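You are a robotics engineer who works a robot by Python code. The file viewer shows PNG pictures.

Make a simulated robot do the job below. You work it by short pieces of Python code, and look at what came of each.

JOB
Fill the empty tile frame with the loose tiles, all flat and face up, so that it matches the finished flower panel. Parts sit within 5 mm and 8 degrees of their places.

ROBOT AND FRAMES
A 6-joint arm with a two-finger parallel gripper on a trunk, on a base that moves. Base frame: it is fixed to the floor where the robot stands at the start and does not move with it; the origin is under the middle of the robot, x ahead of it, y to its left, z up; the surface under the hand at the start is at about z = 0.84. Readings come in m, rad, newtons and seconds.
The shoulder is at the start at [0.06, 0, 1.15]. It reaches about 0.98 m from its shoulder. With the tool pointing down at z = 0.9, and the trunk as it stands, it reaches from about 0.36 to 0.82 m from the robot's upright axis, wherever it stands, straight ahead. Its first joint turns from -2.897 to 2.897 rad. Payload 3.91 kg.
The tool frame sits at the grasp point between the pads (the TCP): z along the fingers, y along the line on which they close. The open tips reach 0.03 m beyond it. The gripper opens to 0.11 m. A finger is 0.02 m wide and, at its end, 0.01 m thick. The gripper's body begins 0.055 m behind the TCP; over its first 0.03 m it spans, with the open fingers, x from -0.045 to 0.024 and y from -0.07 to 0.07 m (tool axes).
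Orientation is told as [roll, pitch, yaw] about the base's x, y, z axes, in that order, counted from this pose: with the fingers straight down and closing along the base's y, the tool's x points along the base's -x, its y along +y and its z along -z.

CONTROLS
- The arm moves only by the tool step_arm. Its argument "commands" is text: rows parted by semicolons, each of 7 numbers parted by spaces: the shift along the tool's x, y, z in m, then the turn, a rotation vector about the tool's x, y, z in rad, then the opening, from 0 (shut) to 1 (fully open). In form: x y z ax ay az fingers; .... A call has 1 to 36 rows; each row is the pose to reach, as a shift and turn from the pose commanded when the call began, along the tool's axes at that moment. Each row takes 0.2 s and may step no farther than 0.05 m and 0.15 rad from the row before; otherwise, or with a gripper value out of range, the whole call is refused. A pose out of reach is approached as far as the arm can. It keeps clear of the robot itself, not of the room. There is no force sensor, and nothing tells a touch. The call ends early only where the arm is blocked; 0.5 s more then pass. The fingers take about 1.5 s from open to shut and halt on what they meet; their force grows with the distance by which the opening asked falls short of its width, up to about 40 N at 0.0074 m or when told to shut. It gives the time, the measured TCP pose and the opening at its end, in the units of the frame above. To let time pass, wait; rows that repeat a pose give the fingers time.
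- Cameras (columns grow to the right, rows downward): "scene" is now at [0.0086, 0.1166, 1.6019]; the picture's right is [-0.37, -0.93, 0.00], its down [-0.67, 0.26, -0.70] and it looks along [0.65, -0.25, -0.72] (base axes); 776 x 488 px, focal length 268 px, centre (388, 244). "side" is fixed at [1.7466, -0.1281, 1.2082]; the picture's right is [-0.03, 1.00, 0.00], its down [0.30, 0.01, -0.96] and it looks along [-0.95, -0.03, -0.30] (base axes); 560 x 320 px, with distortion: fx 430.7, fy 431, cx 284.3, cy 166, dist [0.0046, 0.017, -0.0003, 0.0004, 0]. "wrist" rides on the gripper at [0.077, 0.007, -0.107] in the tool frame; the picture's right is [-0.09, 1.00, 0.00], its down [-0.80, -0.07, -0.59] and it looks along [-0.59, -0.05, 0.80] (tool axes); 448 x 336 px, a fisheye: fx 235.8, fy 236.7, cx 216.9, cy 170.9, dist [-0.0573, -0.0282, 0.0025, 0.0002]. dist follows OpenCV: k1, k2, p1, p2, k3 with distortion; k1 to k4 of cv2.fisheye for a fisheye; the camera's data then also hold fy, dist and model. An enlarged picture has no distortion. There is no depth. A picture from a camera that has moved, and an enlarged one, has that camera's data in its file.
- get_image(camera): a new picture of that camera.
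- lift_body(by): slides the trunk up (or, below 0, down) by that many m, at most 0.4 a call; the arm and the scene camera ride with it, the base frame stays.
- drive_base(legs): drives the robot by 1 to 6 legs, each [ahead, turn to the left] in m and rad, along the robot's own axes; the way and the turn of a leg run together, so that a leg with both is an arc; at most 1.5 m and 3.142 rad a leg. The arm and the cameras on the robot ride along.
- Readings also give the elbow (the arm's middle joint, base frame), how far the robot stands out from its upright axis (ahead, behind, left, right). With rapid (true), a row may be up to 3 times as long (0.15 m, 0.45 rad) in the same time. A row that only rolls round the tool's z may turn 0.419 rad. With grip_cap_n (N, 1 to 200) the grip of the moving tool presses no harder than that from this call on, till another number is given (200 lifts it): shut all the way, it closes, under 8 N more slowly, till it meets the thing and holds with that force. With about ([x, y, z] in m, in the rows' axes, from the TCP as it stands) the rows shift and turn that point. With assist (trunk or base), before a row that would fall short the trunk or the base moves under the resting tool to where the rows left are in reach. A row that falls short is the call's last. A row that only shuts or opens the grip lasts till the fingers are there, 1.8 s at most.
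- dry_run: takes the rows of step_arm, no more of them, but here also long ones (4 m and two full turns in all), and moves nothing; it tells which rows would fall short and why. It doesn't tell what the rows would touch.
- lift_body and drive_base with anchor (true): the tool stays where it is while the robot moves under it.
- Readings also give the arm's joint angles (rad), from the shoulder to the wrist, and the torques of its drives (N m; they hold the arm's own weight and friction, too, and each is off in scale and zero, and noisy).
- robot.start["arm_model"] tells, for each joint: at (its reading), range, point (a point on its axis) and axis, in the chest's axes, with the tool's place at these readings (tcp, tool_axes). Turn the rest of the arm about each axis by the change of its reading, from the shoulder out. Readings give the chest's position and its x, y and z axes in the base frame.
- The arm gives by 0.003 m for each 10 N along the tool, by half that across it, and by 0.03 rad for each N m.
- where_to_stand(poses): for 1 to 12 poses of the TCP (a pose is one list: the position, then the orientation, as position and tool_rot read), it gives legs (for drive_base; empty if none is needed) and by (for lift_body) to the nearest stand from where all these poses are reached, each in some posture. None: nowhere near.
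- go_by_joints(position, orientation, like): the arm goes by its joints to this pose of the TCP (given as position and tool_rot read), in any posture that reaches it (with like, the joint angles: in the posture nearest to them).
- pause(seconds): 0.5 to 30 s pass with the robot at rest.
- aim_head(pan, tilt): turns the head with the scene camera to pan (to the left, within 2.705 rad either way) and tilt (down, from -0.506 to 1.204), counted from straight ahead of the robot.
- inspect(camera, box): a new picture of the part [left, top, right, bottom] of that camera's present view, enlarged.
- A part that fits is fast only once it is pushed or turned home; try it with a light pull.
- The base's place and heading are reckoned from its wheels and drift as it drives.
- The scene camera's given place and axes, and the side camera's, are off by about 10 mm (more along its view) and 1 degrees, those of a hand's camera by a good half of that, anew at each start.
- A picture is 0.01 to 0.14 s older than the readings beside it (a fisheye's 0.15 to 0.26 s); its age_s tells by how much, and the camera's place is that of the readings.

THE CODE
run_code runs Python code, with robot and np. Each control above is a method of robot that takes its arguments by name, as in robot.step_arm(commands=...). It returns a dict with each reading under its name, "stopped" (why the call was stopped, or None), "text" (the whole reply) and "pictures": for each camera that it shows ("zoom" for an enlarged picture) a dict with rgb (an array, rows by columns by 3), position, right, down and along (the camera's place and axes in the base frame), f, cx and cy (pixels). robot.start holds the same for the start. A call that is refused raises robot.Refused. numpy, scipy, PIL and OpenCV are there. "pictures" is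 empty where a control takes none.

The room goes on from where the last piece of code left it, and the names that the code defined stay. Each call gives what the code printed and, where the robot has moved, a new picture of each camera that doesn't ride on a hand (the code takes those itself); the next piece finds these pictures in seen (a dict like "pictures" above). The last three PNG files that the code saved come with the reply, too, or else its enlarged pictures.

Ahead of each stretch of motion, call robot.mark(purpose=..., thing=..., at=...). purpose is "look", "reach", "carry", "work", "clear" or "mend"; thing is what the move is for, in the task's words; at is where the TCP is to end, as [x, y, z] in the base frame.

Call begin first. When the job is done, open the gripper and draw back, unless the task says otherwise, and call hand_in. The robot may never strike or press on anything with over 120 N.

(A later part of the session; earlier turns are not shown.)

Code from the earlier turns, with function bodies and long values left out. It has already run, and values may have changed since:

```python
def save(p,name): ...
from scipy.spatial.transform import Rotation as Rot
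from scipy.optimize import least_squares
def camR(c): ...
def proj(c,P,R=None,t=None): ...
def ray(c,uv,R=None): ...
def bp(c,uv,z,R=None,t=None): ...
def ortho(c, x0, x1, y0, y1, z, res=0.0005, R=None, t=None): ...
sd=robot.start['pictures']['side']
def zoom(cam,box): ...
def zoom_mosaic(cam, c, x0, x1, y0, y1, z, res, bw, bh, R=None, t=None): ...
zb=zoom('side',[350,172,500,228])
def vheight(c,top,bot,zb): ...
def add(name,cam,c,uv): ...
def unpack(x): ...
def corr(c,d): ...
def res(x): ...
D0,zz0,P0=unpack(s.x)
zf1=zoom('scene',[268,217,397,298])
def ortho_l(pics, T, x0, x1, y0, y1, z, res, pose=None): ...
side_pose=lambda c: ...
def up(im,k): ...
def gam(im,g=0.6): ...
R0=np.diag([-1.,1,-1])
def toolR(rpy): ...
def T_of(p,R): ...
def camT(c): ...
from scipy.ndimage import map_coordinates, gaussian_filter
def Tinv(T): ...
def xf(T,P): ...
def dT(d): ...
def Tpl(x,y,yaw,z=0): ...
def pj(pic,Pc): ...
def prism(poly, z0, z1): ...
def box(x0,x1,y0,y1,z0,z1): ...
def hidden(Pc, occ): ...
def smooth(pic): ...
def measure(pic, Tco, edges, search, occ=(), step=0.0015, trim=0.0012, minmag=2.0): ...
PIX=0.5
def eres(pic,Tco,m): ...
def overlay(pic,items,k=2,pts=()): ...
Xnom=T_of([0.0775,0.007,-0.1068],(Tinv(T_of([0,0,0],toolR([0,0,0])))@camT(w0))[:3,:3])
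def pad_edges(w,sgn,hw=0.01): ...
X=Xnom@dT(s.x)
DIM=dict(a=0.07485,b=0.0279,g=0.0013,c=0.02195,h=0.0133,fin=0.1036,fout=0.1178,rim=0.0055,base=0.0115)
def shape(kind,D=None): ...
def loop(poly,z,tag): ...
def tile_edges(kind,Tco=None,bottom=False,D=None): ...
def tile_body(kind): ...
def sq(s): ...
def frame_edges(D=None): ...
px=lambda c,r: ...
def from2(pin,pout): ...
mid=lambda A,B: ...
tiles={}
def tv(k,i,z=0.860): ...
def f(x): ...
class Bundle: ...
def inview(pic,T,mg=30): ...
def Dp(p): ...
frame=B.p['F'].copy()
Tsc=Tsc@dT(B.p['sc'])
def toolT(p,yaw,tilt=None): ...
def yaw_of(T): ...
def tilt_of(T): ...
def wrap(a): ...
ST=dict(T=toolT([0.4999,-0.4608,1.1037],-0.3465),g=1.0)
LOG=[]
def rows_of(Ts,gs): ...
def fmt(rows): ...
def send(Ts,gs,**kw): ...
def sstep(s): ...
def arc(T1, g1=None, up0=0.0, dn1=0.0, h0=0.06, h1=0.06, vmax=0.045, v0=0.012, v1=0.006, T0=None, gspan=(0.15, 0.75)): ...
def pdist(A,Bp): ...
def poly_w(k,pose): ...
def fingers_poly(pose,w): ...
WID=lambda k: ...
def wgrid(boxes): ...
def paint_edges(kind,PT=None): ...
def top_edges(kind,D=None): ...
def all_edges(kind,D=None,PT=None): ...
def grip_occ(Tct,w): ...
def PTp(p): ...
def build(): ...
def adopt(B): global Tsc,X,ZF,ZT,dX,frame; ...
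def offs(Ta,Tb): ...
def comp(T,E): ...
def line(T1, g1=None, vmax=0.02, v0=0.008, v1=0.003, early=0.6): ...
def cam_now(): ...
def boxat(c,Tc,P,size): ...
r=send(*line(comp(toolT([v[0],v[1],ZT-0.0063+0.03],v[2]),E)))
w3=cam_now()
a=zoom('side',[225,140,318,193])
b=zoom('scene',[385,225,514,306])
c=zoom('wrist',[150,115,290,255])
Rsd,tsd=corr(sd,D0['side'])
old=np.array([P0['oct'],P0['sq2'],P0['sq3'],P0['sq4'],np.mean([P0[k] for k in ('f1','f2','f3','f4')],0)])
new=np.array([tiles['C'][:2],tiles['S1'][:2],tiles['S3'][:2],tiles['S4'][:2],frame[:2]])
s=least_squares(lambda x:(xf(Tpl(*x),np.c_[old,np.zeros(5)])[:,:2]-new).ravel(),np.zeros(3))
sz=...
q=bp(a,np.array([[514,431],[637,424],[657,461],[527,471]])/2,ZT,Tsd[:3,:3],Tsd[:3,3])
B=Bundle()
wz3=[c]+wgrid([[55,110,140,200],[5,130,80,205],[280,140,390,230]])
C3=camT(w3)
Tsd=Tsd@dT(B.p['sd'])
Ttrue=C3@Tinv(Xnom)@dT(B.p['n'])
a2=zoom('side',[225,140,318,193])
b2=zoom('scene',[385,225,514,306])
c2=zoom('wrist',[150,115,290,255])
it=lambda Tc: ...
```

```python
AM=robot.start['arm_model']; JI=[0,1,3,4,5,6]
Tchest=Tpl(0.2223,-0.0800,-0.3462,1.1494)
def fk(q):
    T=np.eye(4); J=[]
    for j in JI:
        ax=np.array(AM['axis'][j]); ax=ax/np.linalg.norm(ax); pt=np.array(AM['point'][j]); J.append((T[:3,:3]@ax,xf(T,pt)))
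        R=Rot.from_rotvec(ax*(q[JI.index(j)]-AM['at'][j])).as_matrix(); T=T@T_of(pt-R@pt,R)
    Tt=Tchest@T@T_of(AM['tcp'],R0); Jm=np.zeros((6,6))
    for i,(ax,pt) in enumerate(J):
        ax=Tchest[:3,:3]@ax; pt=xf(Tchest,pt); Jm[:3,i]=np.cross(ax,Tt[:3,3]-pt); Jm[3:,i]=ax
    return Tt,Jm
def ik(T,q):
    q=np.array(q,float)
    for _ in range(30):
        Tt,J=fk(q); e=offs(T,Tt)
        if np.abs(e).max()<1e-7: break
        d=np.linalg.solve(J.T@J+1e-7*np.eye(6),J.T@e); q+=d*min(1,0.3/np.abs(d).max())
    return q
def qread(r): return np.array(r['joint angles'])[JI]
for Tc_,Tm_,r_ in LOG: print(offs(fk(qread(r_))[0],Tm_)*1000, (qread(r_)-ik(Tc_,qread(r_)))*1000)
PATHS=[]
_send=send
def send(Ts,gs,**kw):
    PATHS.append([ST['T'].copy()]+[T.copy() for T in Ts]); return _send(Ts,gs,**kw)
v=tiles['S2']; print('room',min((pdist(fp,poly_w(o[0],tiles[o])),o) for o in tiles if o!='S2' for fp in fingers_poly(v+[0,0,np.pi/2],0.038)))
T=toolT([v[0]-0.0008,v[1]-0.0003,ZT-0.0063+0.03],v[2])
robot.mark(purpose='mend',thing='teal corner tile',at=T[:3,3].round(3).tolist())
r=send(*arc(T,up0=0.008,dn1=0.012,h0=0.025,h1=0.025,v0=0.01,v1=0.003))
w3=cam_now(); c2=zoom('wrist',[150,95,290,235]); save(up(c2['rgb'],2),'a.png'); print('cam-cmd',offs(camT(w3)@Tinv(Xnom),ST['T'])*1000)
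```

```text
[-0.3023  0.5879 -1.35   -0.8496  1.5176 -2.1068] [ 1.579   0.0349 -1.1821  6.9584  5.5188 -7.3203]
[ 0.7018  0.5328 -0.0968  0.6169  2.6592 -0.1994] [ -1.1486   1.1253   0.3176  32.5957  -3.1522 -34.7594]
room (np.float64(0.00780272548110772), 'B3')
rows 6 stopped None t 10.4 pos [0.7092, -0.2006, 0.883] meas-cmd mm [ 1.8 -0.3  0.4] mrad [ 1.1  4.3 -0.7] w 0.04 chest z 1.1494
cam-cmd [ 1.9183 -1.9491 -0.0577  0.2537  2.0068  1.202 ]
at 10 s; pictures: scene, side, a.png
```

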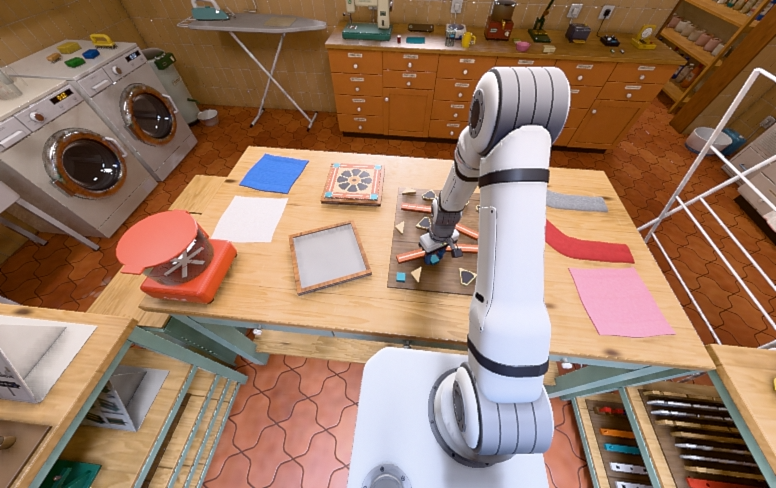

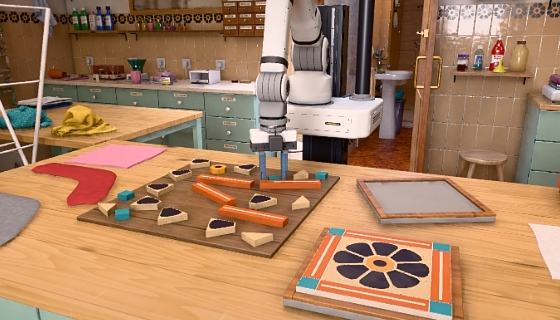

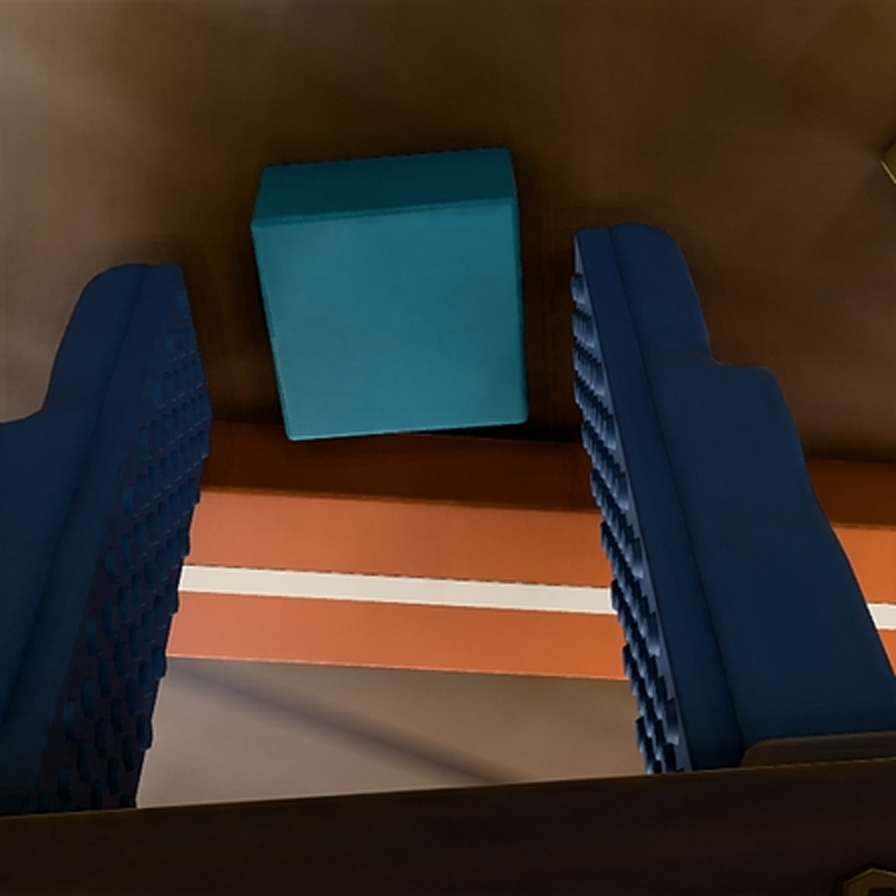

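```python
PL={}      # placed tiles: pose in the frame's axes
HELD=dict(k=None,T=None)
VIS=[]
BOXES=[[160,85,270,195],[60,100,170,210],[260,90,370,200],[110,15,220,125],[210,15,320,125],[160,150,270,260],[5,120,95,210],[345,110,435,200],[30,30,130,130],[300,20,400,120]]
def Tframe(F=None,z=None): return Tpl(*(frame if F is None else F),ZF if z is None else z)
def rim_bodies():
    a_,b_=DIM['fin'],DIM['fout']; return [box(a_,b_,-b_,b_,-0.017,0),box(-b_,-a_,-b_,b_,-0.017,0),box(-b_,b_,a_,b_,-0.017,0),box(-b_,b_,-b_,-a_,-0.017,0)]
def rim_edges(D=None): D=D or DIM; return loop(sq(D['fin']),-0.0001,'in')+loop(sq(D['fout']),-0.0001,'out')
def bot_edges(kind,Tco,h):
    p=shape(kind); o=Tinv(Tco)[:3,3]; N,d=prism(p,-h,0)
    return [(e[0],e[1],'bot') for i,e in enumerate(loop(p,-h+0.0002,'bot')) if (N[i]@o-d[i])/np.linalg.norm(o)>0.2]
def locate(loose=(),w=None,heldsig=None,sched=((0.0025,1.0),(0.0015,0.4),(0.0008,0.2),(0.0006,0.15)),show=True,pics=None,fsig=(0.0003,0.0003,0.002),nsig=(0.0008,0.002),verbose=True,lsig=(0.002,0.002,0.04),pre=None):
    c=cam_now(); C=camT(c); w=ST['r']['width'] if w is None else w; Tt0=C@Tinv(Xnom)
    Tm=T_of(ST['r']['position'],toolR(ST['r']['tool_rot']))
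    B=Bundle(); B.add('n',np.zeros(6),[nsig[0]]*3+[nsig[1]]*3); B.add('F',frame,fsig); B.add('up',[DIM['h']-DIM['rim']],DIM.get('upsig',0.0005))
    Tt=lambda p:Tt0@dT(p['n']); Tci=lambda p:Tinv(Tt(p)@X); objs={}
    for k,v in tiles.items():
        B.add(k,v,lsig if k in loose else [0.0002,0.0002,0.004]); objs[k]=(['n',k],lambda p,k=k:Tci(p)@Tpl(*p[k],ZT))
    for k,v in PL.items():
        B.add(k,v,lsig if k in loose else [0.00015,0.00015,0.003]); objs[k]=(['n','F','up',k],lambda p,k=k:Tci(p)@Tframe(p['F'])@Tpl(*p[k],p['up'][0]))
    hk=HELD['k']
    if hk:
        B.add('H',np.zeros(6),heldsig if heldsig is not None else [0.0008,0.0008,0.0004,0.01,0.01,0.02]); objs[hk]=(['H'],lambda p:Tinv(X)@HELD['T']@dT(p['H']))
    objs['F']=(['n','F'],lambda p:Tci(p)@Tframe(p['F']))
    def occ_for(me):
        def f(p):
            o=grip_occ(Tinv(X),w)
            for k in near:
                if k!=me and k!='F': o.append((objs[k][1](p),tile_body(k[0]),0.0005 if k==hk else -0.0001 if me!='F' else 0.0004))
            return o
        return f if me!=hk else (lambda p:grip_occ(Tinv(X),w))
    Ef={k:(rim_edges() if k=='F' else all_edges(k[0])) for k in objs}
    pts={k:xf(objs[k][1](B.p),np.concatenate([np.linspace(e[0],e[1],12 if k=='F' else 3) for e in Ef[k]])) for k in objs}
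    near=[k for k in objs if np.linalg.norm(pts[k],axis=1).min()<0.33 or k=='F' and np.linalg.norm(pts[k],axis=1).min()<0.4]
    go=grip_occ(Tinv(X),w); vis={k:pts[k][(pts[k][:,2]>0.03)&~hidden(pts[k],go)] for k in near}; near=[k for k in near if len(vis[k])]
    if pics is None:
        uv=pj(c,np.concatenate([vis[k] for k in near])); pics=[]
        for i,b in enumerate(BOXES):
            if i==0 or ((uv[:,0]>b[0]+8)&(uv[:,0]<b[2]-8)&(uv[:,1]>b[1]+8)&(uv[:,1]<b[3]-8)).sum()>=4: pics.append(zoom('wrist',b))
    for z_ in pics:
        for k in near:
            u=pj(z_,vis[k]); H_,W_=z_['rgb'].shape[:2]
            if ((u[:,0]>0)&(u[:,0]<W_)&(u[:,1]>0)&(u[:,1]<H_)).sum()>=2:
                dist=np.linalg.norm(vis[k],axis=1).min()
                B.term(z_,objs[k][0],objs[k][1],lambda p,k=k:Ef[k],occ=occ_for(k),sig=0.2*max(1,dist/0.18),name=k,trim=0.001,step=0.002)
    if pre: pre(B)
    B.run(sched); T=Tt(B.p)
    L=dict(B=B,T=T,pics=pics,c=c,C=C,w=w,objs=objs,cmd=ST['T'].copy(),r=ST['r'],path=len(PATHS)-1,near=near,occ_for=occ_for,tiles=dict(tiles),PL=dict(PL),held=dict(HELD),frame=frame.copy()); VIS.append(L)
    if verbose:
        print('true-cmd',(offs(T,ST['T'])*1000).round(2),'| true-cam',(offs(T,Tt0)*1000).round(1),'| true-read',(offs(T,Tm)*1000).round(1),'sd',(B.sd['n']*1000).round(2))
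        q={}
        for t in B.terms:
            if t['m'] is not None: q.setdefault(t['name'],[]).append(np.abs(B.tres(t,B.p)))
        print('fit',{k:(sum(map(len,v)),round(float(np.median(np.concatenate(v))),2)) for k,v in q.items()})
        mv={k:((B.p[k]-B.mean[k])*1000).round(2).tolist() for k in list(near)+['up'] if k in B.p and k!=hk and (k in loose or k=='F' or np.abs((B.p[k]-B.mean[k])[:2]).max()>0.00025)}; print('moved',mv)
        if hk: print('held change',(B.p['H']*1000).round(2),'sd',(B.sd['H']*1000).round(2))
    if show:
        ims=[B.show(z_,1,pts=False) for z_ in pics[:6]]
        while len(ims)%3: ims.append(np.zeros_like(ims[0]))
        save(np.vstack([np.hstack(ims[i:i+3]) for i in range(0,len(ims),3)]),'a.png')
    return L
L=locate(loose=['S2'])
def intool(L,k): return X@L['objs'][k][1](L['B'].p)
print(intool(L,'S2'))
def thick(L,ks):
    for k in ks:
        Tco=L['objs'][k][1](L['B'].p); Bh=Bundle(); Bh.add('h',[0.0133],0.002)
        for z_ in L['pics']: Bh.term(z_,['h'],lambda p:Tco,lambda p:bot_edges(k[0],Tco,p['h'][0]),occ=lambda p:L['occ_for'](k)(L['B'].p))
        Bh.run([(0.001,0.3),(0.0006,0.15)]); print(k,Bh.p['h'],Bh.sd['h'])
thick(L,L['near'])
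```

```text
true-cmd [ 2.83 -0.65  2.81 -0.1   4.72 -0.84] | true-cam [ 0.9  1.3  2.9 -0.4  2.7 -2. ] | true-read [ 1.  -0.3  2.4 -1.2  0.4 -0.2] sd [0.1  0.12 0.08 0.49 0.84 0.51]
fit {'S2': (72, 0.04), 'T4': (94, 0.17), 'B3': (72, 0.1), 'S1': (71, 0.11), 'P4': (27, 0.23), 'B2': (119, 0.06), 'B4': (389, 0.05), 'F': (95, 0.29), 'P6': (105, 0.04), 'C': (18, 0.1)}
moved {'S1': [0.24, -0.31, 0.8], 'S2': [-0.25, -0.13, -4.4], 'F': [0.08, 0.68, -2.14]}
[[-1.     -0.0036  0.0046  0.0019]
 [-0.0036  1.      0.001   0.0013]
 [-0.0046  0.0009 -1.      0.0265]
 [ 0.      0.      0.      1.    ]]
T4 [0.0133] [0.0001]
P4 [0.0133] [0.]
P6 [0.0132] [0.0002]
P7 [0.0133] [0.002]
P8 [0.0133] [0.002]
B2 [0.0143] [0.0001]
B3 [0.0144] [0.0001]
B4 [0.0132] [0.0001]
S1 [0.0142] [0.0001]
S2 [0.0133] [0.0002]
C [0.0133] [0.]
Traceback (most recent call last):
  File "code19", line 15, in measure
    T=t['Tf'](s.p); E=t['Ef'](s.p); m=measure(t['pic'],T,E,search*t.get('sf',1),t['occ'](s.p) if t['occ'] else (),**t['kw'])
                      ~~~~~~~^^^^^
  File "code29", line 69, in <lambda>
    for z_ in L['pics']: Bh.term(z_,['h'],lambda p:Tco,lambda p:bot_edges(k[0],Tco,p['h'][0]),occ=lambda p:L['occ_for'](k)(L['B'].p))
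                                                                ~~~~~~~~~^^^^^^^^^^^^^^^^^^^^
  File "code29", line 11, in bot_edges
    p=shape(kind); o=Tinv(Tco)[:3,3]; N,d=prism(p,-h,0)
                                          ~~~~~^^^^^^^^
  File "code17", line 13, in prism
    poly=np.array(poly); e=np.roll(poly,-1,0)-poly; nn=np.c_[e[:,1],-e[:,0]]; nn/=np.linalg.norm(nn,axis=1)[:,None]
                           ~~~~~~~^^^^^^^^^^^
numpy.exceptions.AxisError: axis 0 is out of bounds for array of dimension 0
at 10 s; pictures: a.png
```

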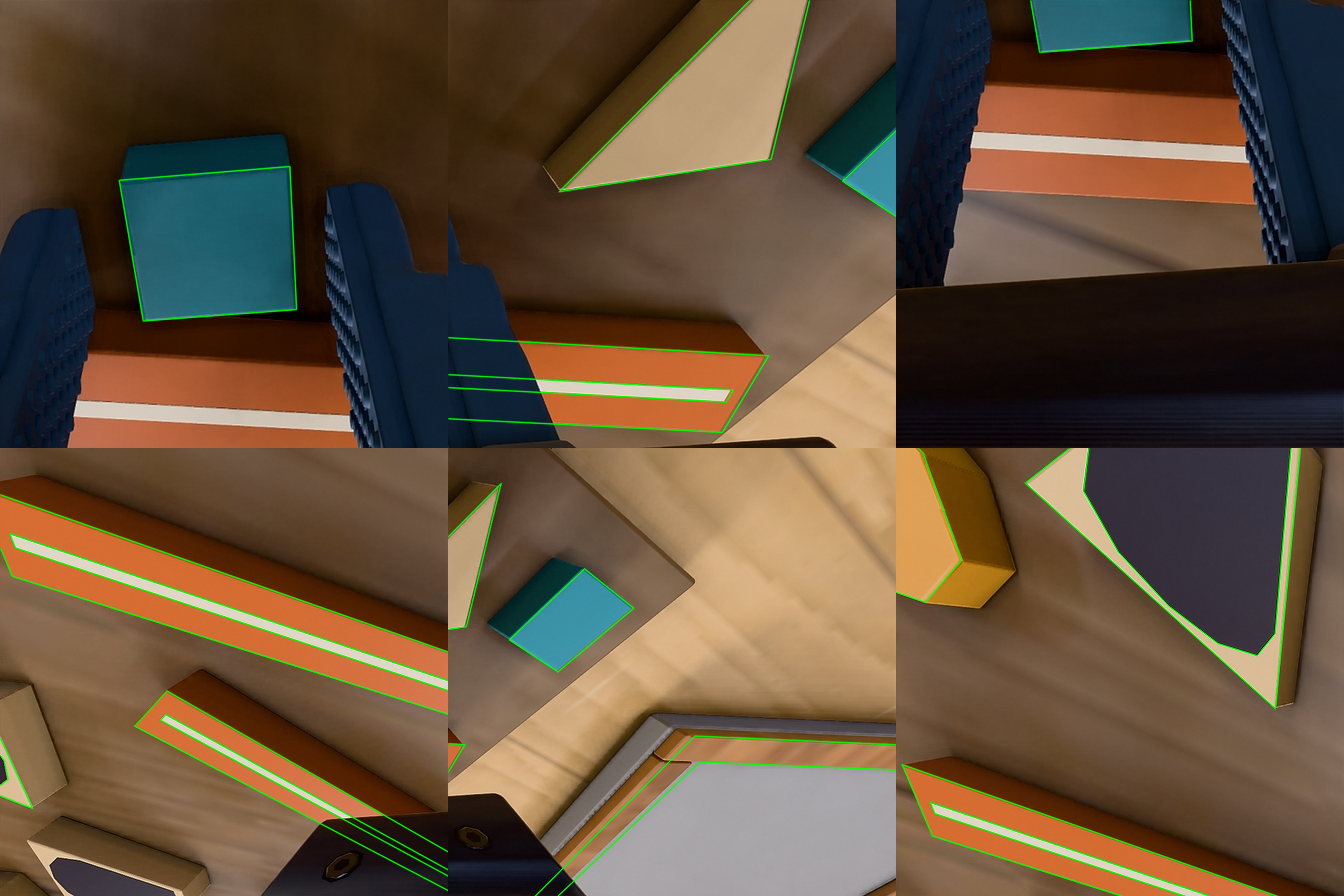

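```python
import inspect as _i
src=None
def close(cap=20):
    return send([ST['T'].copy()],[0.0],grip_cap_n=cap)
r=close()
# denser test points, and only near things as references
def locate(loose=(),w=None,heldsig=None,sched=((0.0025,1.0),(0.0015,0.4),(0.0008,0.2),(0.0006,0.15)),show=True,pics=None,fsig=(0.0003,0.0003,0.002),nsig=(0.0008,0.002),verbose=True,lsig=(0.002,0.002,0.04),pre=None,rng=0.3,where=None):
    c=cam_now(); C=camT(c); w=ST['r']['width'] if w is None else w; Tt0=C@Tinv(Xnom)
    Tm=T_of(ST['r']['position'],toolR(ST['r']['tool_rot']))
    where=where or ('F' if np.linalg.norm(Tt0[:2,3]-frame[:2])<0.16 else 'tray')
    B=Bundle(); B.add('n',np.zeros(6),[nsig[0]]*3+[nsig[1]]*3); B.add('F',frame,fsig); B.add('up',[DIM['h']-DIM['rim']],DIM.get('upsig',0.0005))
    Tt=lambda p:Tt0@dT(p['n']); Tci=lambda p:Tinv(Tt(p)@X); objs={}
    if where=='tray':
        for k,v in tiles.items():
            B.add(k,v,lsig if k in loose else [0.0002,0.0002,0.004]); objs[k]=(['n',k],lambda p,k=k:Tci(p)@Tpl(*p[k],ZT))
    else:
        for k,v in PL.items():
            B.add(k,v,lsig if k in loose else [0.00015,0.00015,0.003]); objs[k]=(['n','F','up',k],lambda p,k=k:Tci(p)@Tframe(p['F'])@Tpl(*p[k],p['up'][0]))
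        objs['F']=(['n','F'],lambda p:Tci(p)@Tframe(p['F']))
    hk=HELD['k']; HT=HELD['T']
    if hk:
        B.add('H',np.zeros(6),heldsig if heldsig is not None else [0.0008,0.0008,0.0004,0.01,0.01,0.02]); objs[hk]=(['H'],lambda p:Tinv(X)@HT@dT(p['H']))
    def occ_for(me):
        def f(p):
            o=grip_occ(Tinv(X),w)
            for k in near:
                if k!=me and k!='F': o.append((objs[k][1](p),tile_body(k[0]),0.0007 if k==hk else -0.0001 if me!='F' else 0.0004))
            return o
        return f if me!=hk else (lambda p:grip_occ(Tinv(X),w))
    Ef={k:(rim_edges() if k=='F' else all_edges(k[0])) for k in objs}
    pts={k:xf(objs[k][1](B.p),np.concatenate([np.linspace(e[0],e[1],int(np.linalg.norm(e[1]-e[0])/0.008)+2) for e in Ef[k]])) for k in objs}
    near=[k for k in objs if np.linalg.norm(pts[k],axis=1).min()<rng]
    go=grip_occ(Tinv(X),w); vis={k:pts[k][(pts[k][:,2]>0.03)&~hidden(pts[k],go)] for k in near}; near=[k for k in near if len(vis[k])]
    if pics is None:
        uv=pj(c,np.concatenate([vis[k] for k in near])); pics=[]
        for i,b in enumerate(BOXES):
            if i==0 or ((uv[:,0]>b[0]+8)&(uv[:,0]<b[2]-8)&(uv[:,1]>b[1]+8)&(uv[:,1]<b[3]-8)).sum()>=6: pics.append(zoom('wrist',b))
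    for z_ in pics:
        for k in near:
            u=pj(z_,vis[k]); H_,W_=z_['rgb'].shape[:2]
            if ((u[:,0]>0)&(u[:,0]<W_)&(u[:,1]>0)&(u[:,1]<H_)).sum()>=2:
                dist=np.linalg.norm(vis[k],axis=1).min()
                B.term(z_,objs[k][0],objs[k][1],lambda p,k=k:Ef[k],occ=occ_for(k),sig=0.2*max(1,dist/0.18)*(1.5 if k[0] in 'SF' and k!=hk else 1),name=k,trim=0.001,step=0.002)
    if pre: pre(B)
    B.run(sched); T=Tt(B.p)
    L=dict(B=B,T=T,pics=pics,c=c,C=C,w=w,objs=objs,cmd=ST['T'].copy(),r=ST['r'],path=len(PATHS)-1,near=near,occ_for=occ_for,tiles=dict(tiles),PL=dict(PL),held=dict(HELD),frame=frame.copy(),where=where); VIS.append(L)
    if verbose:
        print('true-cmd',(offs(T,ST['T'])*1000).round(2),'| true-cam',(offs(T,Tt0)*1000).round(1),'| true-read',(offs(T,Tm)*1000).round(1),'sd',(B.sd['n']*1000).round(2))
        q={}
        for t in B.terms:
            if t['m'] is not None: q.setdefault(t['name'],[]).append(np.abs(B.tres(t,B.p)))
        print('fit',{k:(sum(map(len,v)),round(float(np.median(np.concatenate(v))),2)) for k,v in q.items()})
        mv={k:((B.p[k]-B.mean[k])*1000).round(2).tolist() for k in list(near)+['up'] if k in B.p and k!=hk and (k in loose or k=='F' or np.abs((B.p[k]-B.mean[k])[:2]).max()>0.00025)}; print('moved',mv)
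        if hk: print('held change',(B.p['H']*1000).round(2),'sd',(B.sd['H']*1000).round(2))
    if show:
        ims=[B.show(z_,1,pts=False) for z_ in pics[:6]]
        while len(ims)%3: ims.append(np.zeros_like(ims[0]))
        save(np.vstack([np.hstack(ims[i:i+3]) for i in range(0,len(ims),3)]),'a.png')
    return L
L=locate(loose=['S2']); print(intool(L,'S2'))
```

```text
rows 1 stopped None t 11.3 pos [0.7089, -0.2005, 0.883] meas-cmd mm [ 1.5 -0.2  0.4] mrad [ 1.1  4.3 -0.7] w 0.026 chest z 1.1494
true-cmd [ 2.42 -0.27 -0.85  1.94  1.08 -1.08] | true-cam [ 0.8  1.6 -0.8  1.6 -0.7 -2.2] | true-read [ 0.9 -0.1 -1.2  0.9 -3.3 -0.4] sd [0.09 0.1  0.08 0.47 0.81 0.56]
fit {'B3': (196, 0.1), 'S2': (41, 0.09), 'B4': (511, 0.06), 'T4': (128, 0.04), 'S1': (86, 0.09), 'P4': (12, 0.09), 'B2': (110, 0.07), 'P6': (103, 0.05), 'C': (15, 0.08)}
moved {'S2': [0.08, -0.91, 1.24]}
[[-1.      0.0023  0.0006  0.0016]
 [ 0.0023  1.      0.0021 -0.    ]
 [-0.0006  0.0021 -1.      0.0228]
 [ 0.      0.      0.      1.    ]]
at 11 s; pictures: scene, side, a.png
```

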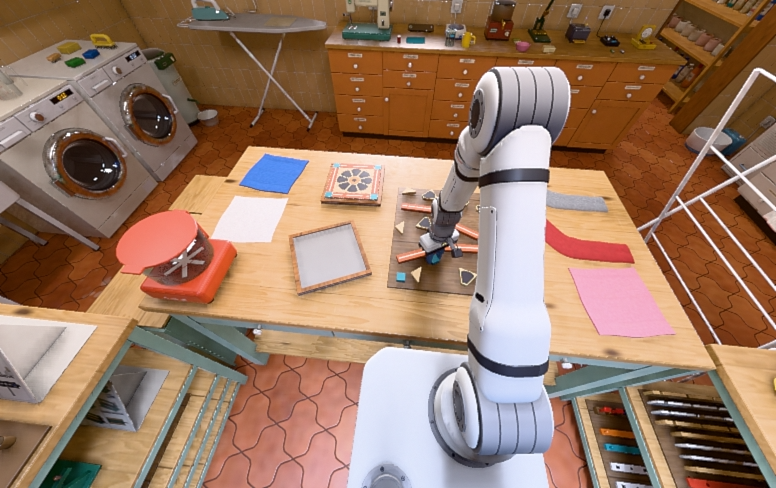

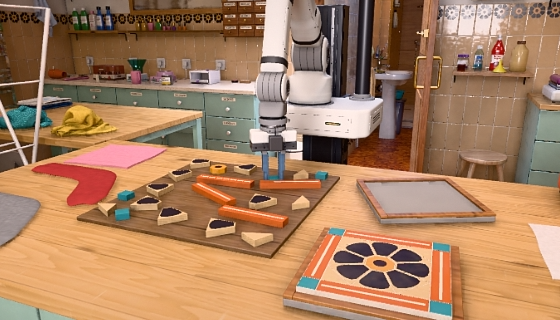

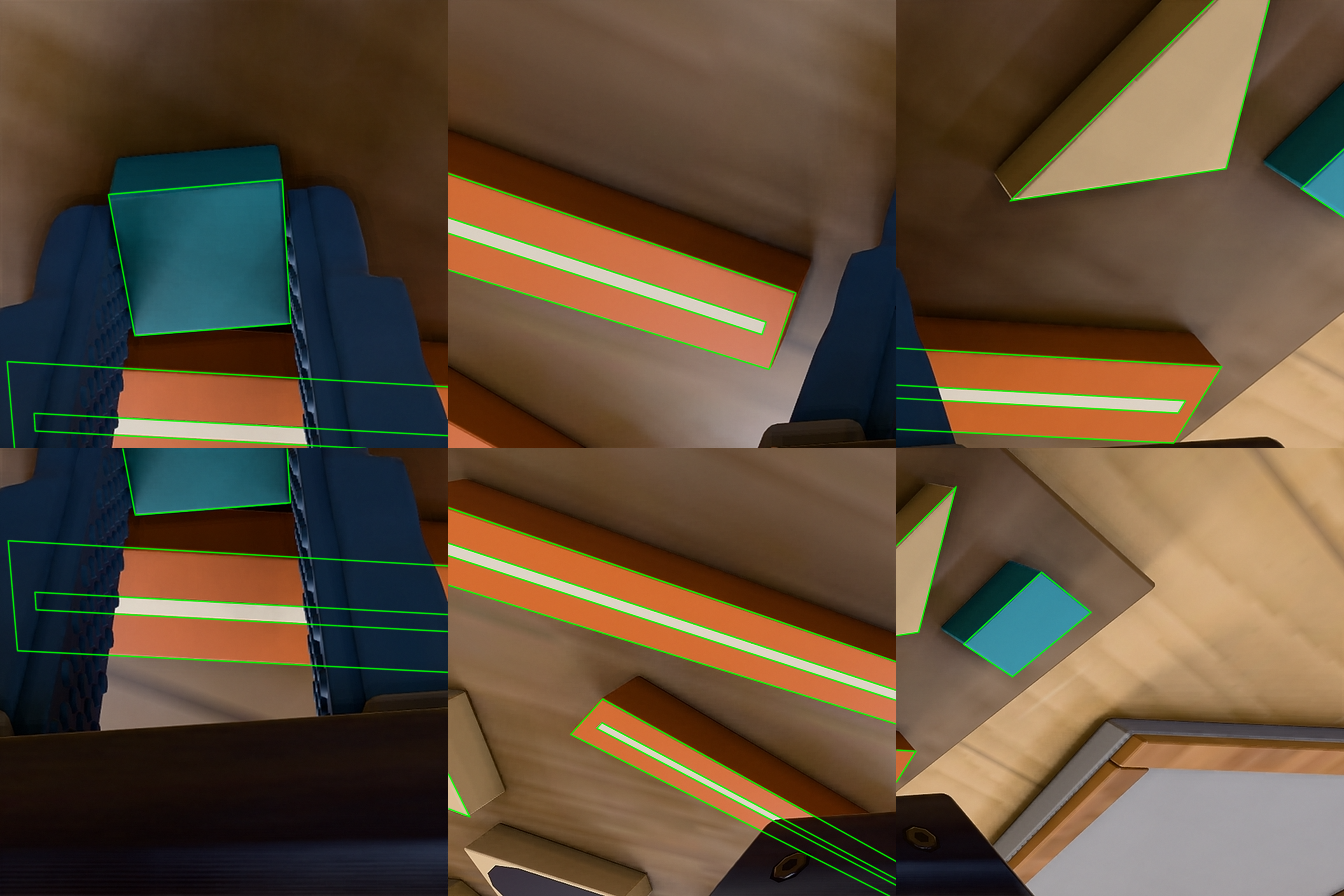

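```python
def take(L,k):
    HELD['k']=k; HELD['T']=intool(L,k); tiles.pop(k)
take(L,'S2')
def slot(kind,i,out=None):
    a,b,g,c=[DIM[k] for k in 'abgc']; o=dict(S=0.0010,B=0.0010,T=0.0013,P=0.0009,C=0)[kind] if out is None else out
    an=i*np.pi/4
    rr=dict(S=(a+b/2+o)*2**.5,B=a+b/2+o,T=((a-g/2)*2**.5+a+g/2)/2+o,P=(a+c)/2+o,C=0)[kind]
    return np.array([rr*np.cos(an),rr*np.sin(an),0 if kind=='S' else an])
def tool_for(pose,hz,F=None):
    # tool pose that puts the held tile, flat, at pose (frame axes) with its underside hz above the frame's floor
    return Tframe(F)@Tpl(*pose,hz-DIM['rim']+DIM['h'])@Tinv(HELD['T'])
def hold(Tg,n=1): Ts,gs=Tg; return Ts+[Ts[-1]]*n,gs+[gs[-1]]*n
goal=slot('S',-1); T=tool_for(goal,0.016); print(T,yaw_of(T))
robot.mark(purpose='carry',thing='teal corner tile',at=tool_for(goal,0)[:3,3].round(3).tolist())
r=send(*hold(arc(comp(T,np.array([0.001,0,0,0,0,0])),up0=0.016,dn1=0.012,h0=0.04,h1=0.04,v0=0.008,v1=0.003)))
L=locate(fsig=(0.004,0.004,0.02),nsig=(0.001,0.002),sched=((0.005,2.5),(0.004,1.5),(0.0025,0.8),(0.0015,0.4),(0.0008,0.2)))
```

```text
[[-0.997  -0.0771 -0.0008  0.9149]
 [-0.0771  0.997   0.0021  0.0536]
 [ 0.0006  0.0021 -1.      0.9036]
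 [ 0.      0.      0.      1.    ]] 0.07721910920281533
rows 13 stopped None t 14.2 pos [0.9127, 0.0547, 0.9026] meas-cmd mm [-1.2  1.1 -1. ] mrad [ 3.7  1.7 -1.2] w 0.0258 chest z 1.1493
true-cmd [-1.31  0.34 -2.43  2.08  0.63 -2.13] | true-cam [ 0.1  0.1 -1.3 -0.2 -0.5 -0.1] | true-read [-0.1 -0.7 -1.4 -1.7 -1.  -0.9] sd [0.97 0.97 0.3  1.67 1.81 1.99]
fit {'F': (368, 0.19), 'S2': (41, 0.11)}
moved {'F': [-1.9, -1.36, -1.73]}
held change [  0.32  -0.41  -0.36   3.43   8.36 -10.36] sd [0.22 0.16 0.34 9.5  7.32 9.47]
at 14 s; pictures: scene, side, a.png
```

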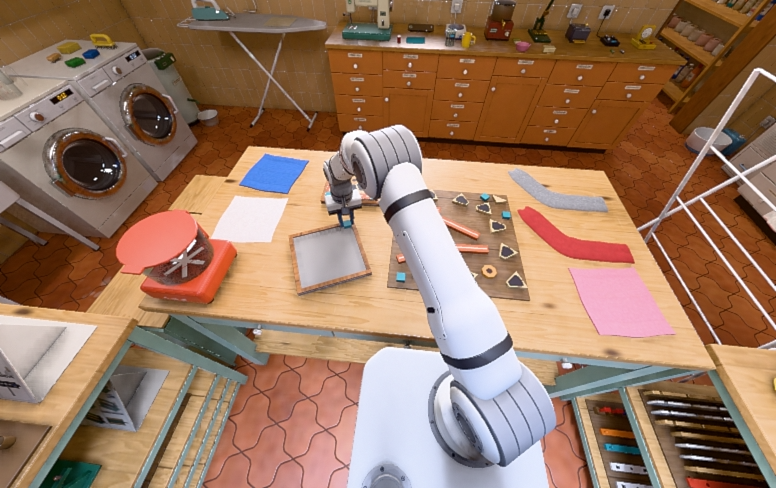

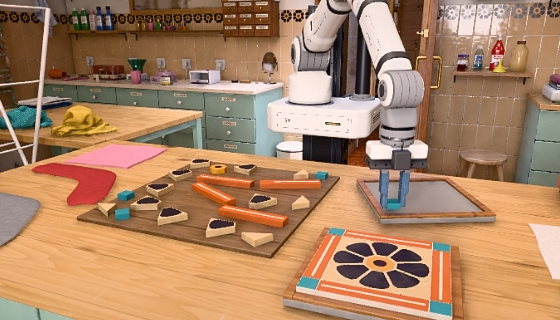

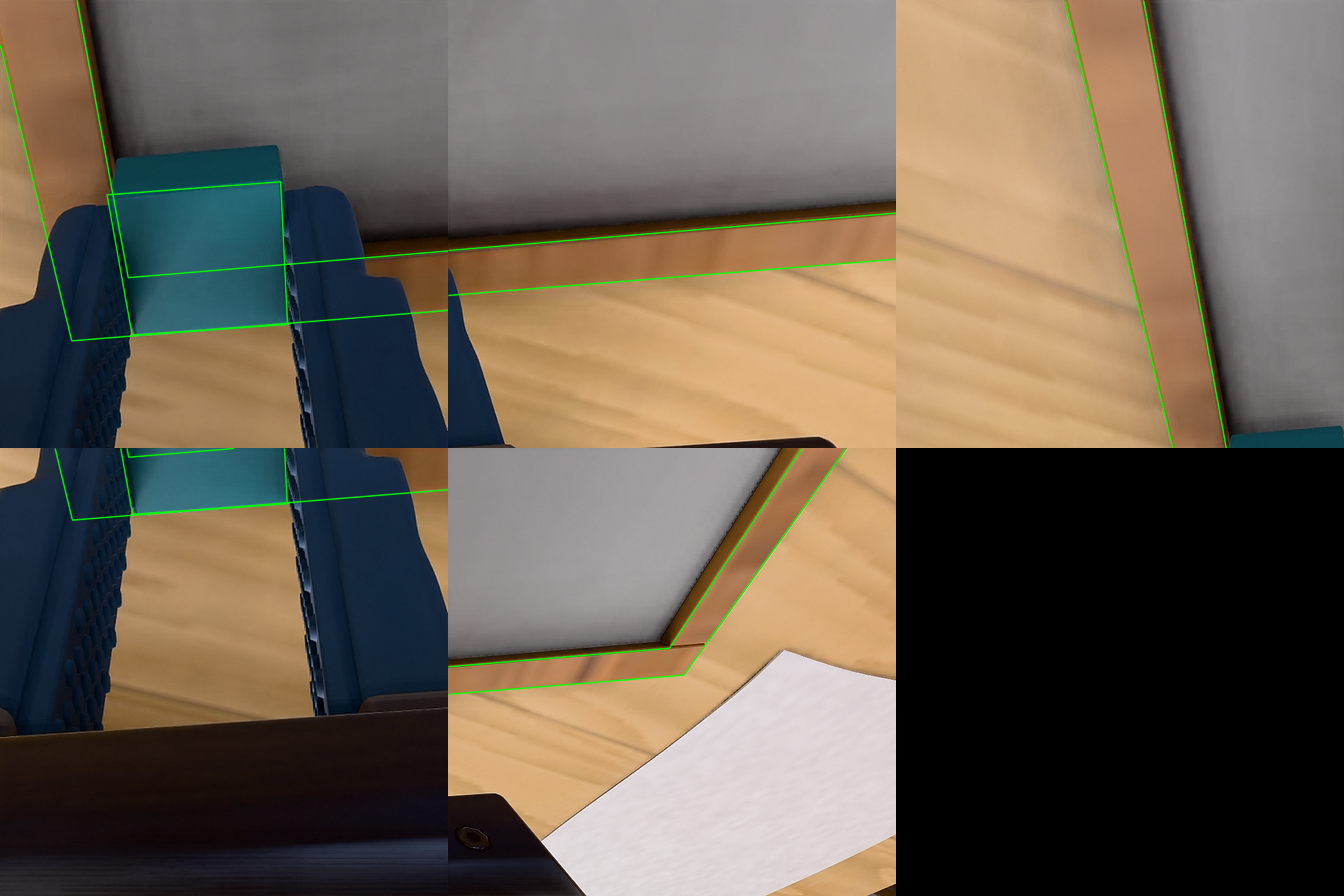

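```python
z1=zoom('wrist',[150,55,225,130]); z2=zoom('wrist',[255,115,330,190]); z3=zoom('wrist',[170,0,330,50])
save(np.hstack([up(gam(z1['rgb'],0.8),2),up(gam(z2['rgb'],0.8),2)]),'a.png')
s1=zoom('side',[355,180,448,233]); save(up(s1['rgb'],2),'b.png'); save(up(z3['rgb'],2),'c.png')
```

```text
at 14 s; pictures: a.png, b.png, c.png
```

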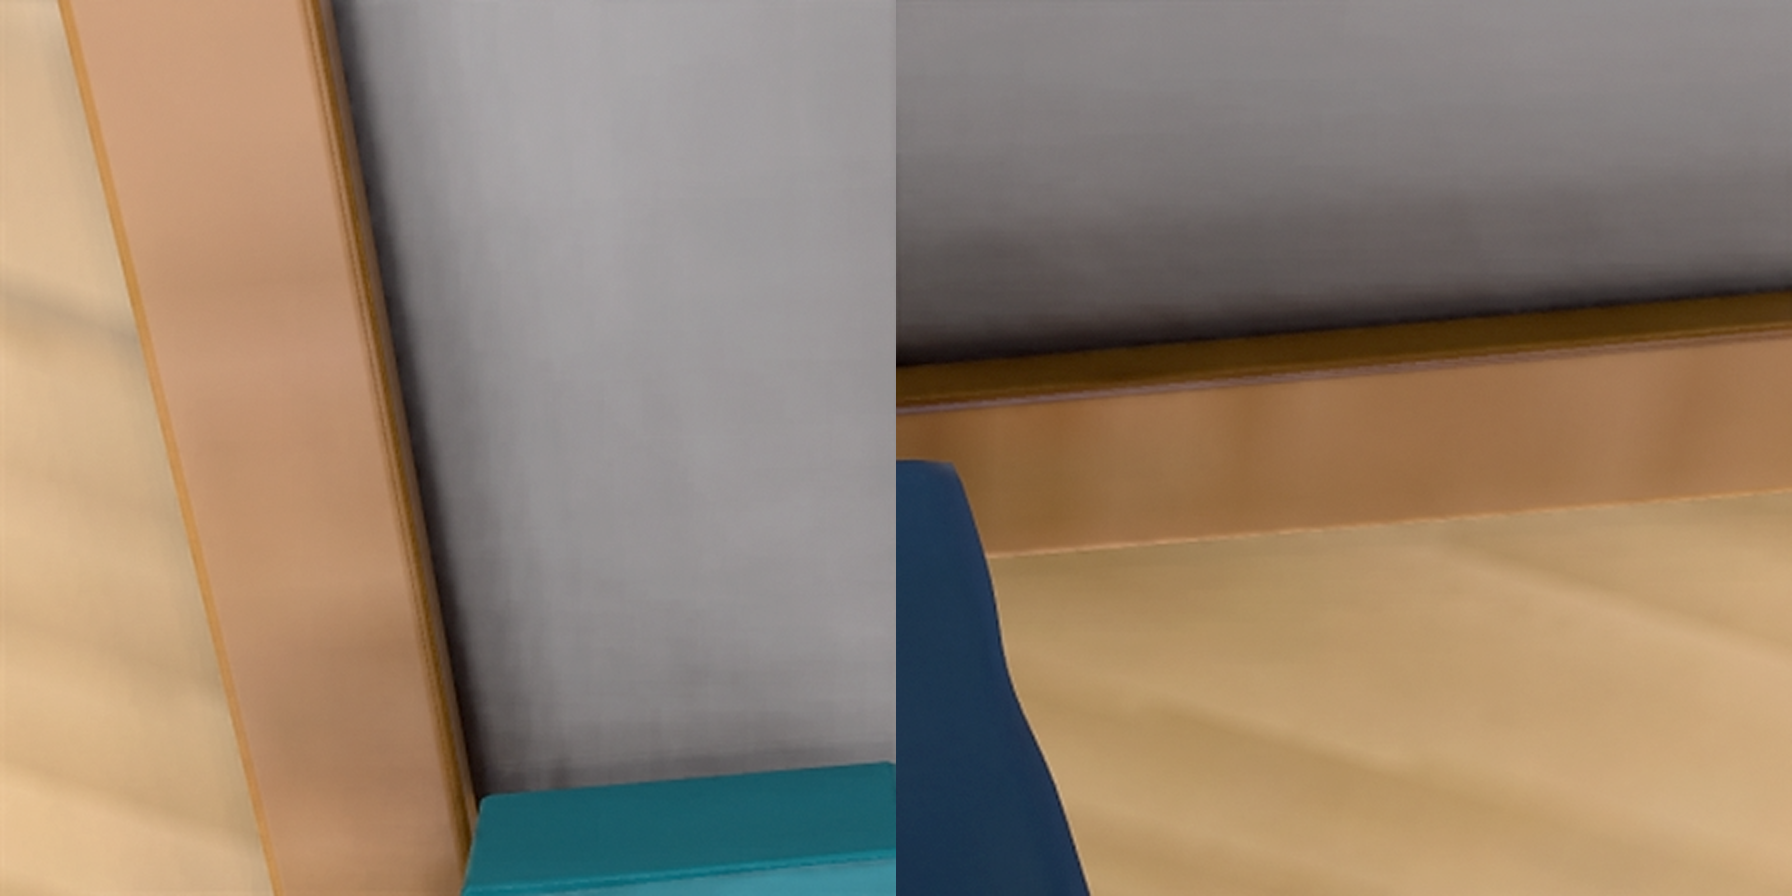

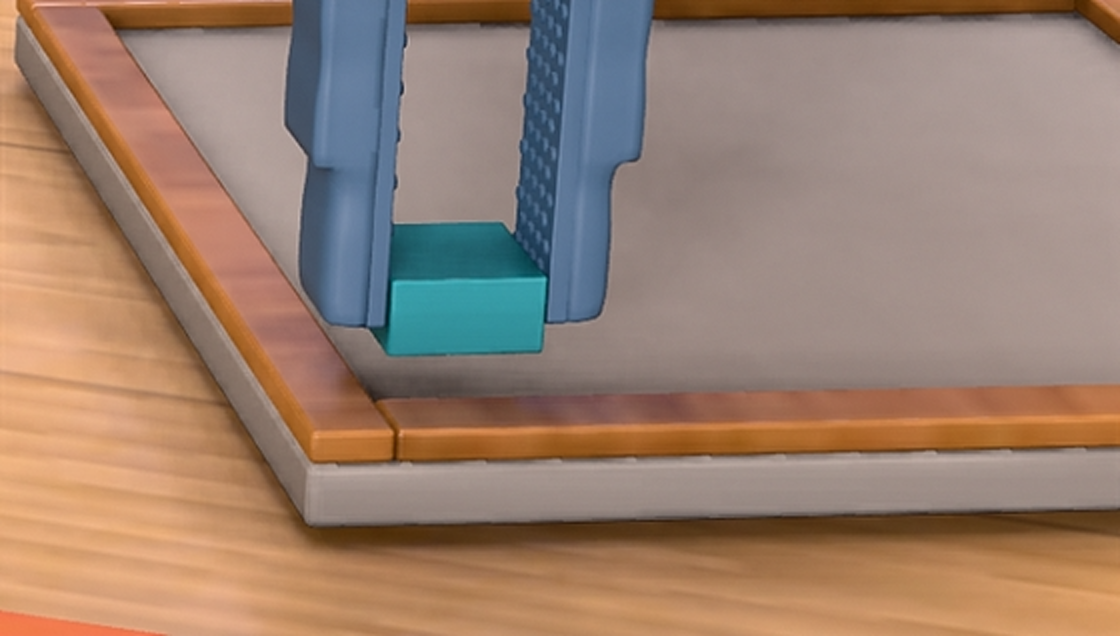

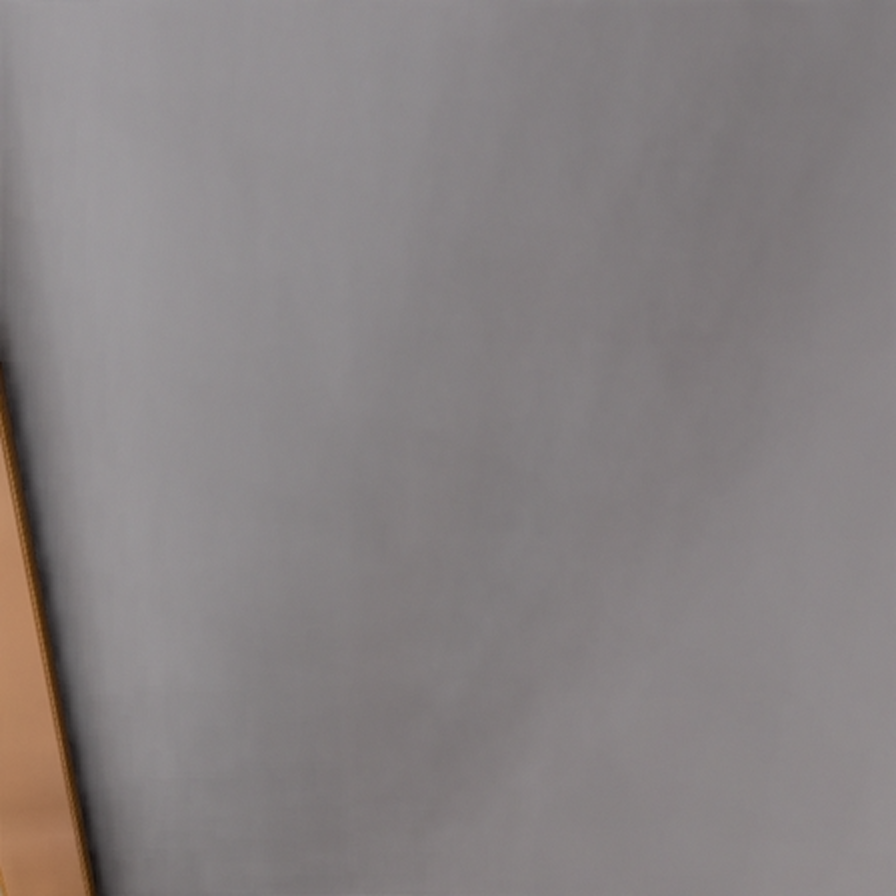

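```python
def smooth(pic):
    if '_s4' not in pic:
        s=np.stack([gaussian_filter(pic['rgb'][...,k].astype(np.float32),0.7) for k in range(3)],-1)
        ch=200*(s[...,0]-s[...,2])/(s.sum(2)+15); pic['_s4']=np.dstack([s,ch]); pic.pop('_s',None)
    return pic['_s4']
def measure(pic,Tco,edges,search,occ=(),step=0.0015,trim=0.0012,minmag=1.5):
    im=smooth(pic); H,W=im.shape[:2]; out=[[],[],[],[],[]]
    for ei,(A,B,tag) in enumerate(edges):
        if tag=='skip': continue
        A=np.array(A,float);B=np.array(B,float); L=np.linalg.norm(B-A)
        if L<2*trim+1e-4: continue
        s=np.linspace(trim/L,1-trim/L,max(2,int((L-2*trim)/step)+1)); P=A+s[:,None]*(B-A); Pc=xf(Tco,P)
        fr_=Pc[:,2]>0.02
        if not fr_.any(): continue
        P,Pc=P[fr_],Pc[fr_]
        uv=pj(pic,Pc); tg=pj(pic,xf(Tco,P+(B-A)/L*1e-4))-uv; tg/=np.linalg.norm(tg,axis=1)[:,None]; nr=np.c_[tg[:,1],-tg[:,0]]
        ins=(uv[:,0]>0)&(uv[:,0]<W)&(uv[:,1]>0)&(uv[:,1]<H)
        if not ins.any(): continue
        spx=search*pic['f']/np.abs(Pc[ins,2]).mean(); spx=max(spx,2.0); m=spx+4
        ok=(uv[:,0]>m)&(uv[:,0]<W-m)&(uv[:,1]>m)&(uv[:,1]<H-m)
        if len(occ) and ok.any(): ok[ok]=~hidden(Pc[ok],occ)
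        if not ok.any(): continue
        P,uv,tg,nr=P[ok],uv[ok],tg[ok],nr[ok]
        o=np.arange(-np.ceil(spx)-2,np.ceil(spx)+2.01,0.5)
        q=uv[:,None,None,:]+o[None,:,None,None]*nr[:,None,None,:]+np.arange(-2,3)[None,None,:,None]*tg[:,None,None,:]
        pr=np.stack([map_coordinates(im[...,k],[q[...,1]-PIX,q[...,0]-PIX],order=1,mode='nearest').mean(2) for k in range(4)],-1)
        gr=(pr[:,4:]-pr[:,:-4])/2; oo=o[2:-2]
        if isinstance(tag,tuple): vec=np.r_[tag[1],0][:4]; mag=np.maximum(gr@vec*tag[2],0)
        else: mag=np.linalg.norm(gr[...,:3],axis=2)
        k=np.argmax(mag*np.exp(-0.5*(oo/(1.2*spx))**2),1); i=np.arange(len(k)); good=(k>0)&(k<len(oo)-1); k=np.clip(k,1,len(oo)-2)
        a_,b_,c_=mag[i,k-1],mag[i,k],mag[i,k+1]; off=oo[k]+0.5*np.clip(0.5*(a_-c_)/np.minimum(a_-2*b_+c_,-1e-6),-1,1)
        good&=b_>minmag
        for L_,v in zip(out,(P,uv+off[:,None]*nr,nr,np.full(len(P),ei),b_)): L_.append(v[good])
    if not out[0]: return None
    return [np.concatenate(v) for v in out]
CH=(0,0,0,1)
def sil(poly,h,rr,o,inward=False):
    # outline of a rounded prism's sides seen from o (local); returns A,B,faces_camera
    out=[]
    for i in range(len(poly)):
        A,B=poly[i],poly[(i+1)%len(poly)]; e=(B-A)/np.linalg.norm(B-A); n=np.array([e[1],-e[0]])*(-1 if inward else 1)
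        u=(o[:2]-A)@n; face=u>0; cz=(-h+rr) if face else -rr
        d=np.array([u+rr,o[2]-cz]); d/=np.linalg.norm(d); q=np.array([-rr,cz])+rr*np.array([d[1],-d[0]])
        out.append((np.r_[A+n*q[0],q[1]],np.r_[B+n*q[0],q[1]],face))
    return out
def rim_sil(o,D=None):
    D=D or DIM; rr=D.get('rr',0.001)
    return [(A,B,('in',CH,-1)) for A,B,f in sil(sq(D['fin']),D['rim'],rr,o,True)]+[(A,B,('out',CH,1)) for A,B,f in sil(sq(D['fout']),D['rim'],rr,o)]
def sq_sil(o,D=None):
    D=D or DIM; return [(A,B,('sil',CH,-1)) for A,B,f in sil(shape('S',D),D['h'],0.0005,o)]
s2=zoom('side',[410,180,503,233]); s3=zoom('side',[350,165,443,218]); s4=zoom('side',[405,165,498,218])
Tt0=L['C']@Tinv(Xnom); n0=L['B'].p['n']
B=Bundle(); B.add('n',n0,[0.001]*3+[0.002]*3,mean=np.zeros(6)); B.add('F',L['B'].p['F'],[0.004,0.004,0.02]); B.add('zf',[ZF],0.003); B.add('fd',[DIM['fin'],DIM['fout'],DIM['rim'],0.001],[0.001,0.001,0.001,0.0003])
B.add('sd',np.zeros(6),[0.001]*3+[0.001]*3); B.add('sc',np.zeros(6),[0.0015]*3+[0.0015]*3); B.add('H',np.zeros(6),[0.0005,0.0001,0.0003,0.003,0.008,0.003])
def Df(p): D=dict(DIM); D['fin'],D['fout'],D['rim'],D['rr']=p['fd']; return D
def fterm(pic,deps,Tc,sig,occ=None,name=''):
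    Tf=lambda p:Tinv(Tc(p))@Tpl(*p['F'],p['zf'][0]); o=Tinv(Tf(B.p))[:3,3]
    B.term(pic,deps+['F','zf','fd'],Tf,lambda p:rim_sil(o,Df(p)),occ=occ,sig=sig,name=name,step=0.003,trim=0.003)
Ttf=lambda p:Tt0@dT(p['n'])
def hocc(Tc): return lambda p:grip_occ(Tinv(Tc(p))@Ttf(p),0.026)+[(Tinv(Tc(p))@Ttf(p)@HELD['T'],tile_body('S'),0.001)]
Twc=lambda p:Ttf(p)@X; Tsdc=lambda p:Tsd@dT(p['sd'])
for z_ in L['pics']+[z1,z2,z3]: fterm(z_,['n'],Twc,0.2,hocc(Twc),'w')
for z_ in (s1,s2,s3,s4,zb): fterm(z_,['sd'],Tsdc,0.3,hocc(Tsdc) if z_ is not zb else None,'sd')
fterm(zf1,['sc'],lambda p:Tsc@dT(p['sc']),0.4,None,'sc')
o=Tinv(Tinv(X)@HELD['T'])[:3,3]; B.term(L['pics'][0],['H'],lambda p:Tinv(X)@HELD['T']@dT(p['H']),lambda p,o=o:sq_sil(o),occ=lambda p:grip_occ(Tinv(X),0.026),name='Hw')
Tf=lambda p:Tinv(Tsdc(p))@Ttf(p)@HELD['T']@dT(p['H']); o=Tinv(Tf(B.p))[:3,3]; B.term(s1,['H','n','sd'],Tf,lambda p,o=o:sq_sil(o),occ=lambda p:grip_occ(Tinv(Tsdc(p))@Ttf(p),0.026),name='Hs',sig=0.3)
B.run([(0.003,1.5),(0.002,0.8),(0.0012,0.3),(0.0008,0.2)]); B.report()
for k in B.p: print(k,(B.p[k]*1000).round(2),(B.sd[k]*1000).round(2))
save(np.hstack([B.show(z_,1) for z_ in (z1,z2,L['pics'][0],L['pics'][4])]),'a.png'); save(B.show(s1,2),'b.png'); save(B.show(zf1,1),'c.png')
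```

```text
w 21 med 0.10 {0: -0.12, 3: -0.17, 7: -0.0}
w 70 med 0.06 {0: 0.06, 4: 0.01}
w 54 med 0.05 {3: 0.06, 7: 0.03}
w 104 med 0.08 {0: 0.17, 1: -0.09, 4: 0.01, 5: 0.02}
w 33 med 0.02 {3: 0.0, 7: 0.0}
w 37 med 0.04 {0: -0.04, 4: -0.06}
w 19 med 0.22 {3: 0.22}
sd 278 med 0.05 {0: -0.07, 1: -0.04, 2: -0.02, 3: -0.05, 4: 0.07, 7: 0.01}
sd 270 med 0.04 {0: -0.04, 1: 0.01, 2: -0.01, 4: 0.06, 5: -0.03}
sd 252 med 0.04 {0: 0.03, 2: -0.02, 3: -0.01, 6: 0.01, 7: 0.05}
sd 274 med 0.05 {0: -0.1, 1: 0.04, 2: 0.04, 4: 0.01, 5: -0.0, 6: 0.04}
sd 543 med 0.08 {0: 0.04, 1: 0.15, 2: 0.07, 3: -0.04, 4: 0.08, 5: -0.04, 6: -0.08, 7: -0.05}
sc 574 med 0.23 {0: 0.24, 1: -0.08, 2: 0.22, 3: -0.06, 4: -0.66, 5: 0.3, 6: -0.33, 7: 0.16}
Hw 38 med 0.13 {0: 0.14, 1: 0.07, 2: 0.11, 3: 0.21}
Hs 37 med 0.10 {0: 0.08, 1: -0.17, 2: 0.06, 3: 0.12}
n [-1.52  0.4   0.51 -1.43  0.23 -0.47] [0.71 0.71 0.7  1.06 1.54 1.07]
F [815.83 135.23  78.13] [0.73 0.75 0.85]
zf [858.39] [0.72]
fd [103.62 118.16   5.86   1.37] [0.12 0.13 0.14 0.2 ]
sd [-0.25 -1.06  1.16  0.67 -0.54  0.53] [0.77 0.69 0.89 0.31 0.71 0.48]
sc [0.64 0.58 0.49 0.37 0.32 0.09] [1.06 1.03 1.12 1.   1.06 1.07]
H [ 0.05 -0.07 -0.03 -0.07  4.89 -0.45] [0.12 0.06 0.18 2.88 5.9  2.69]
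at 14 s; pictures: a.png, b.png, c.png
```

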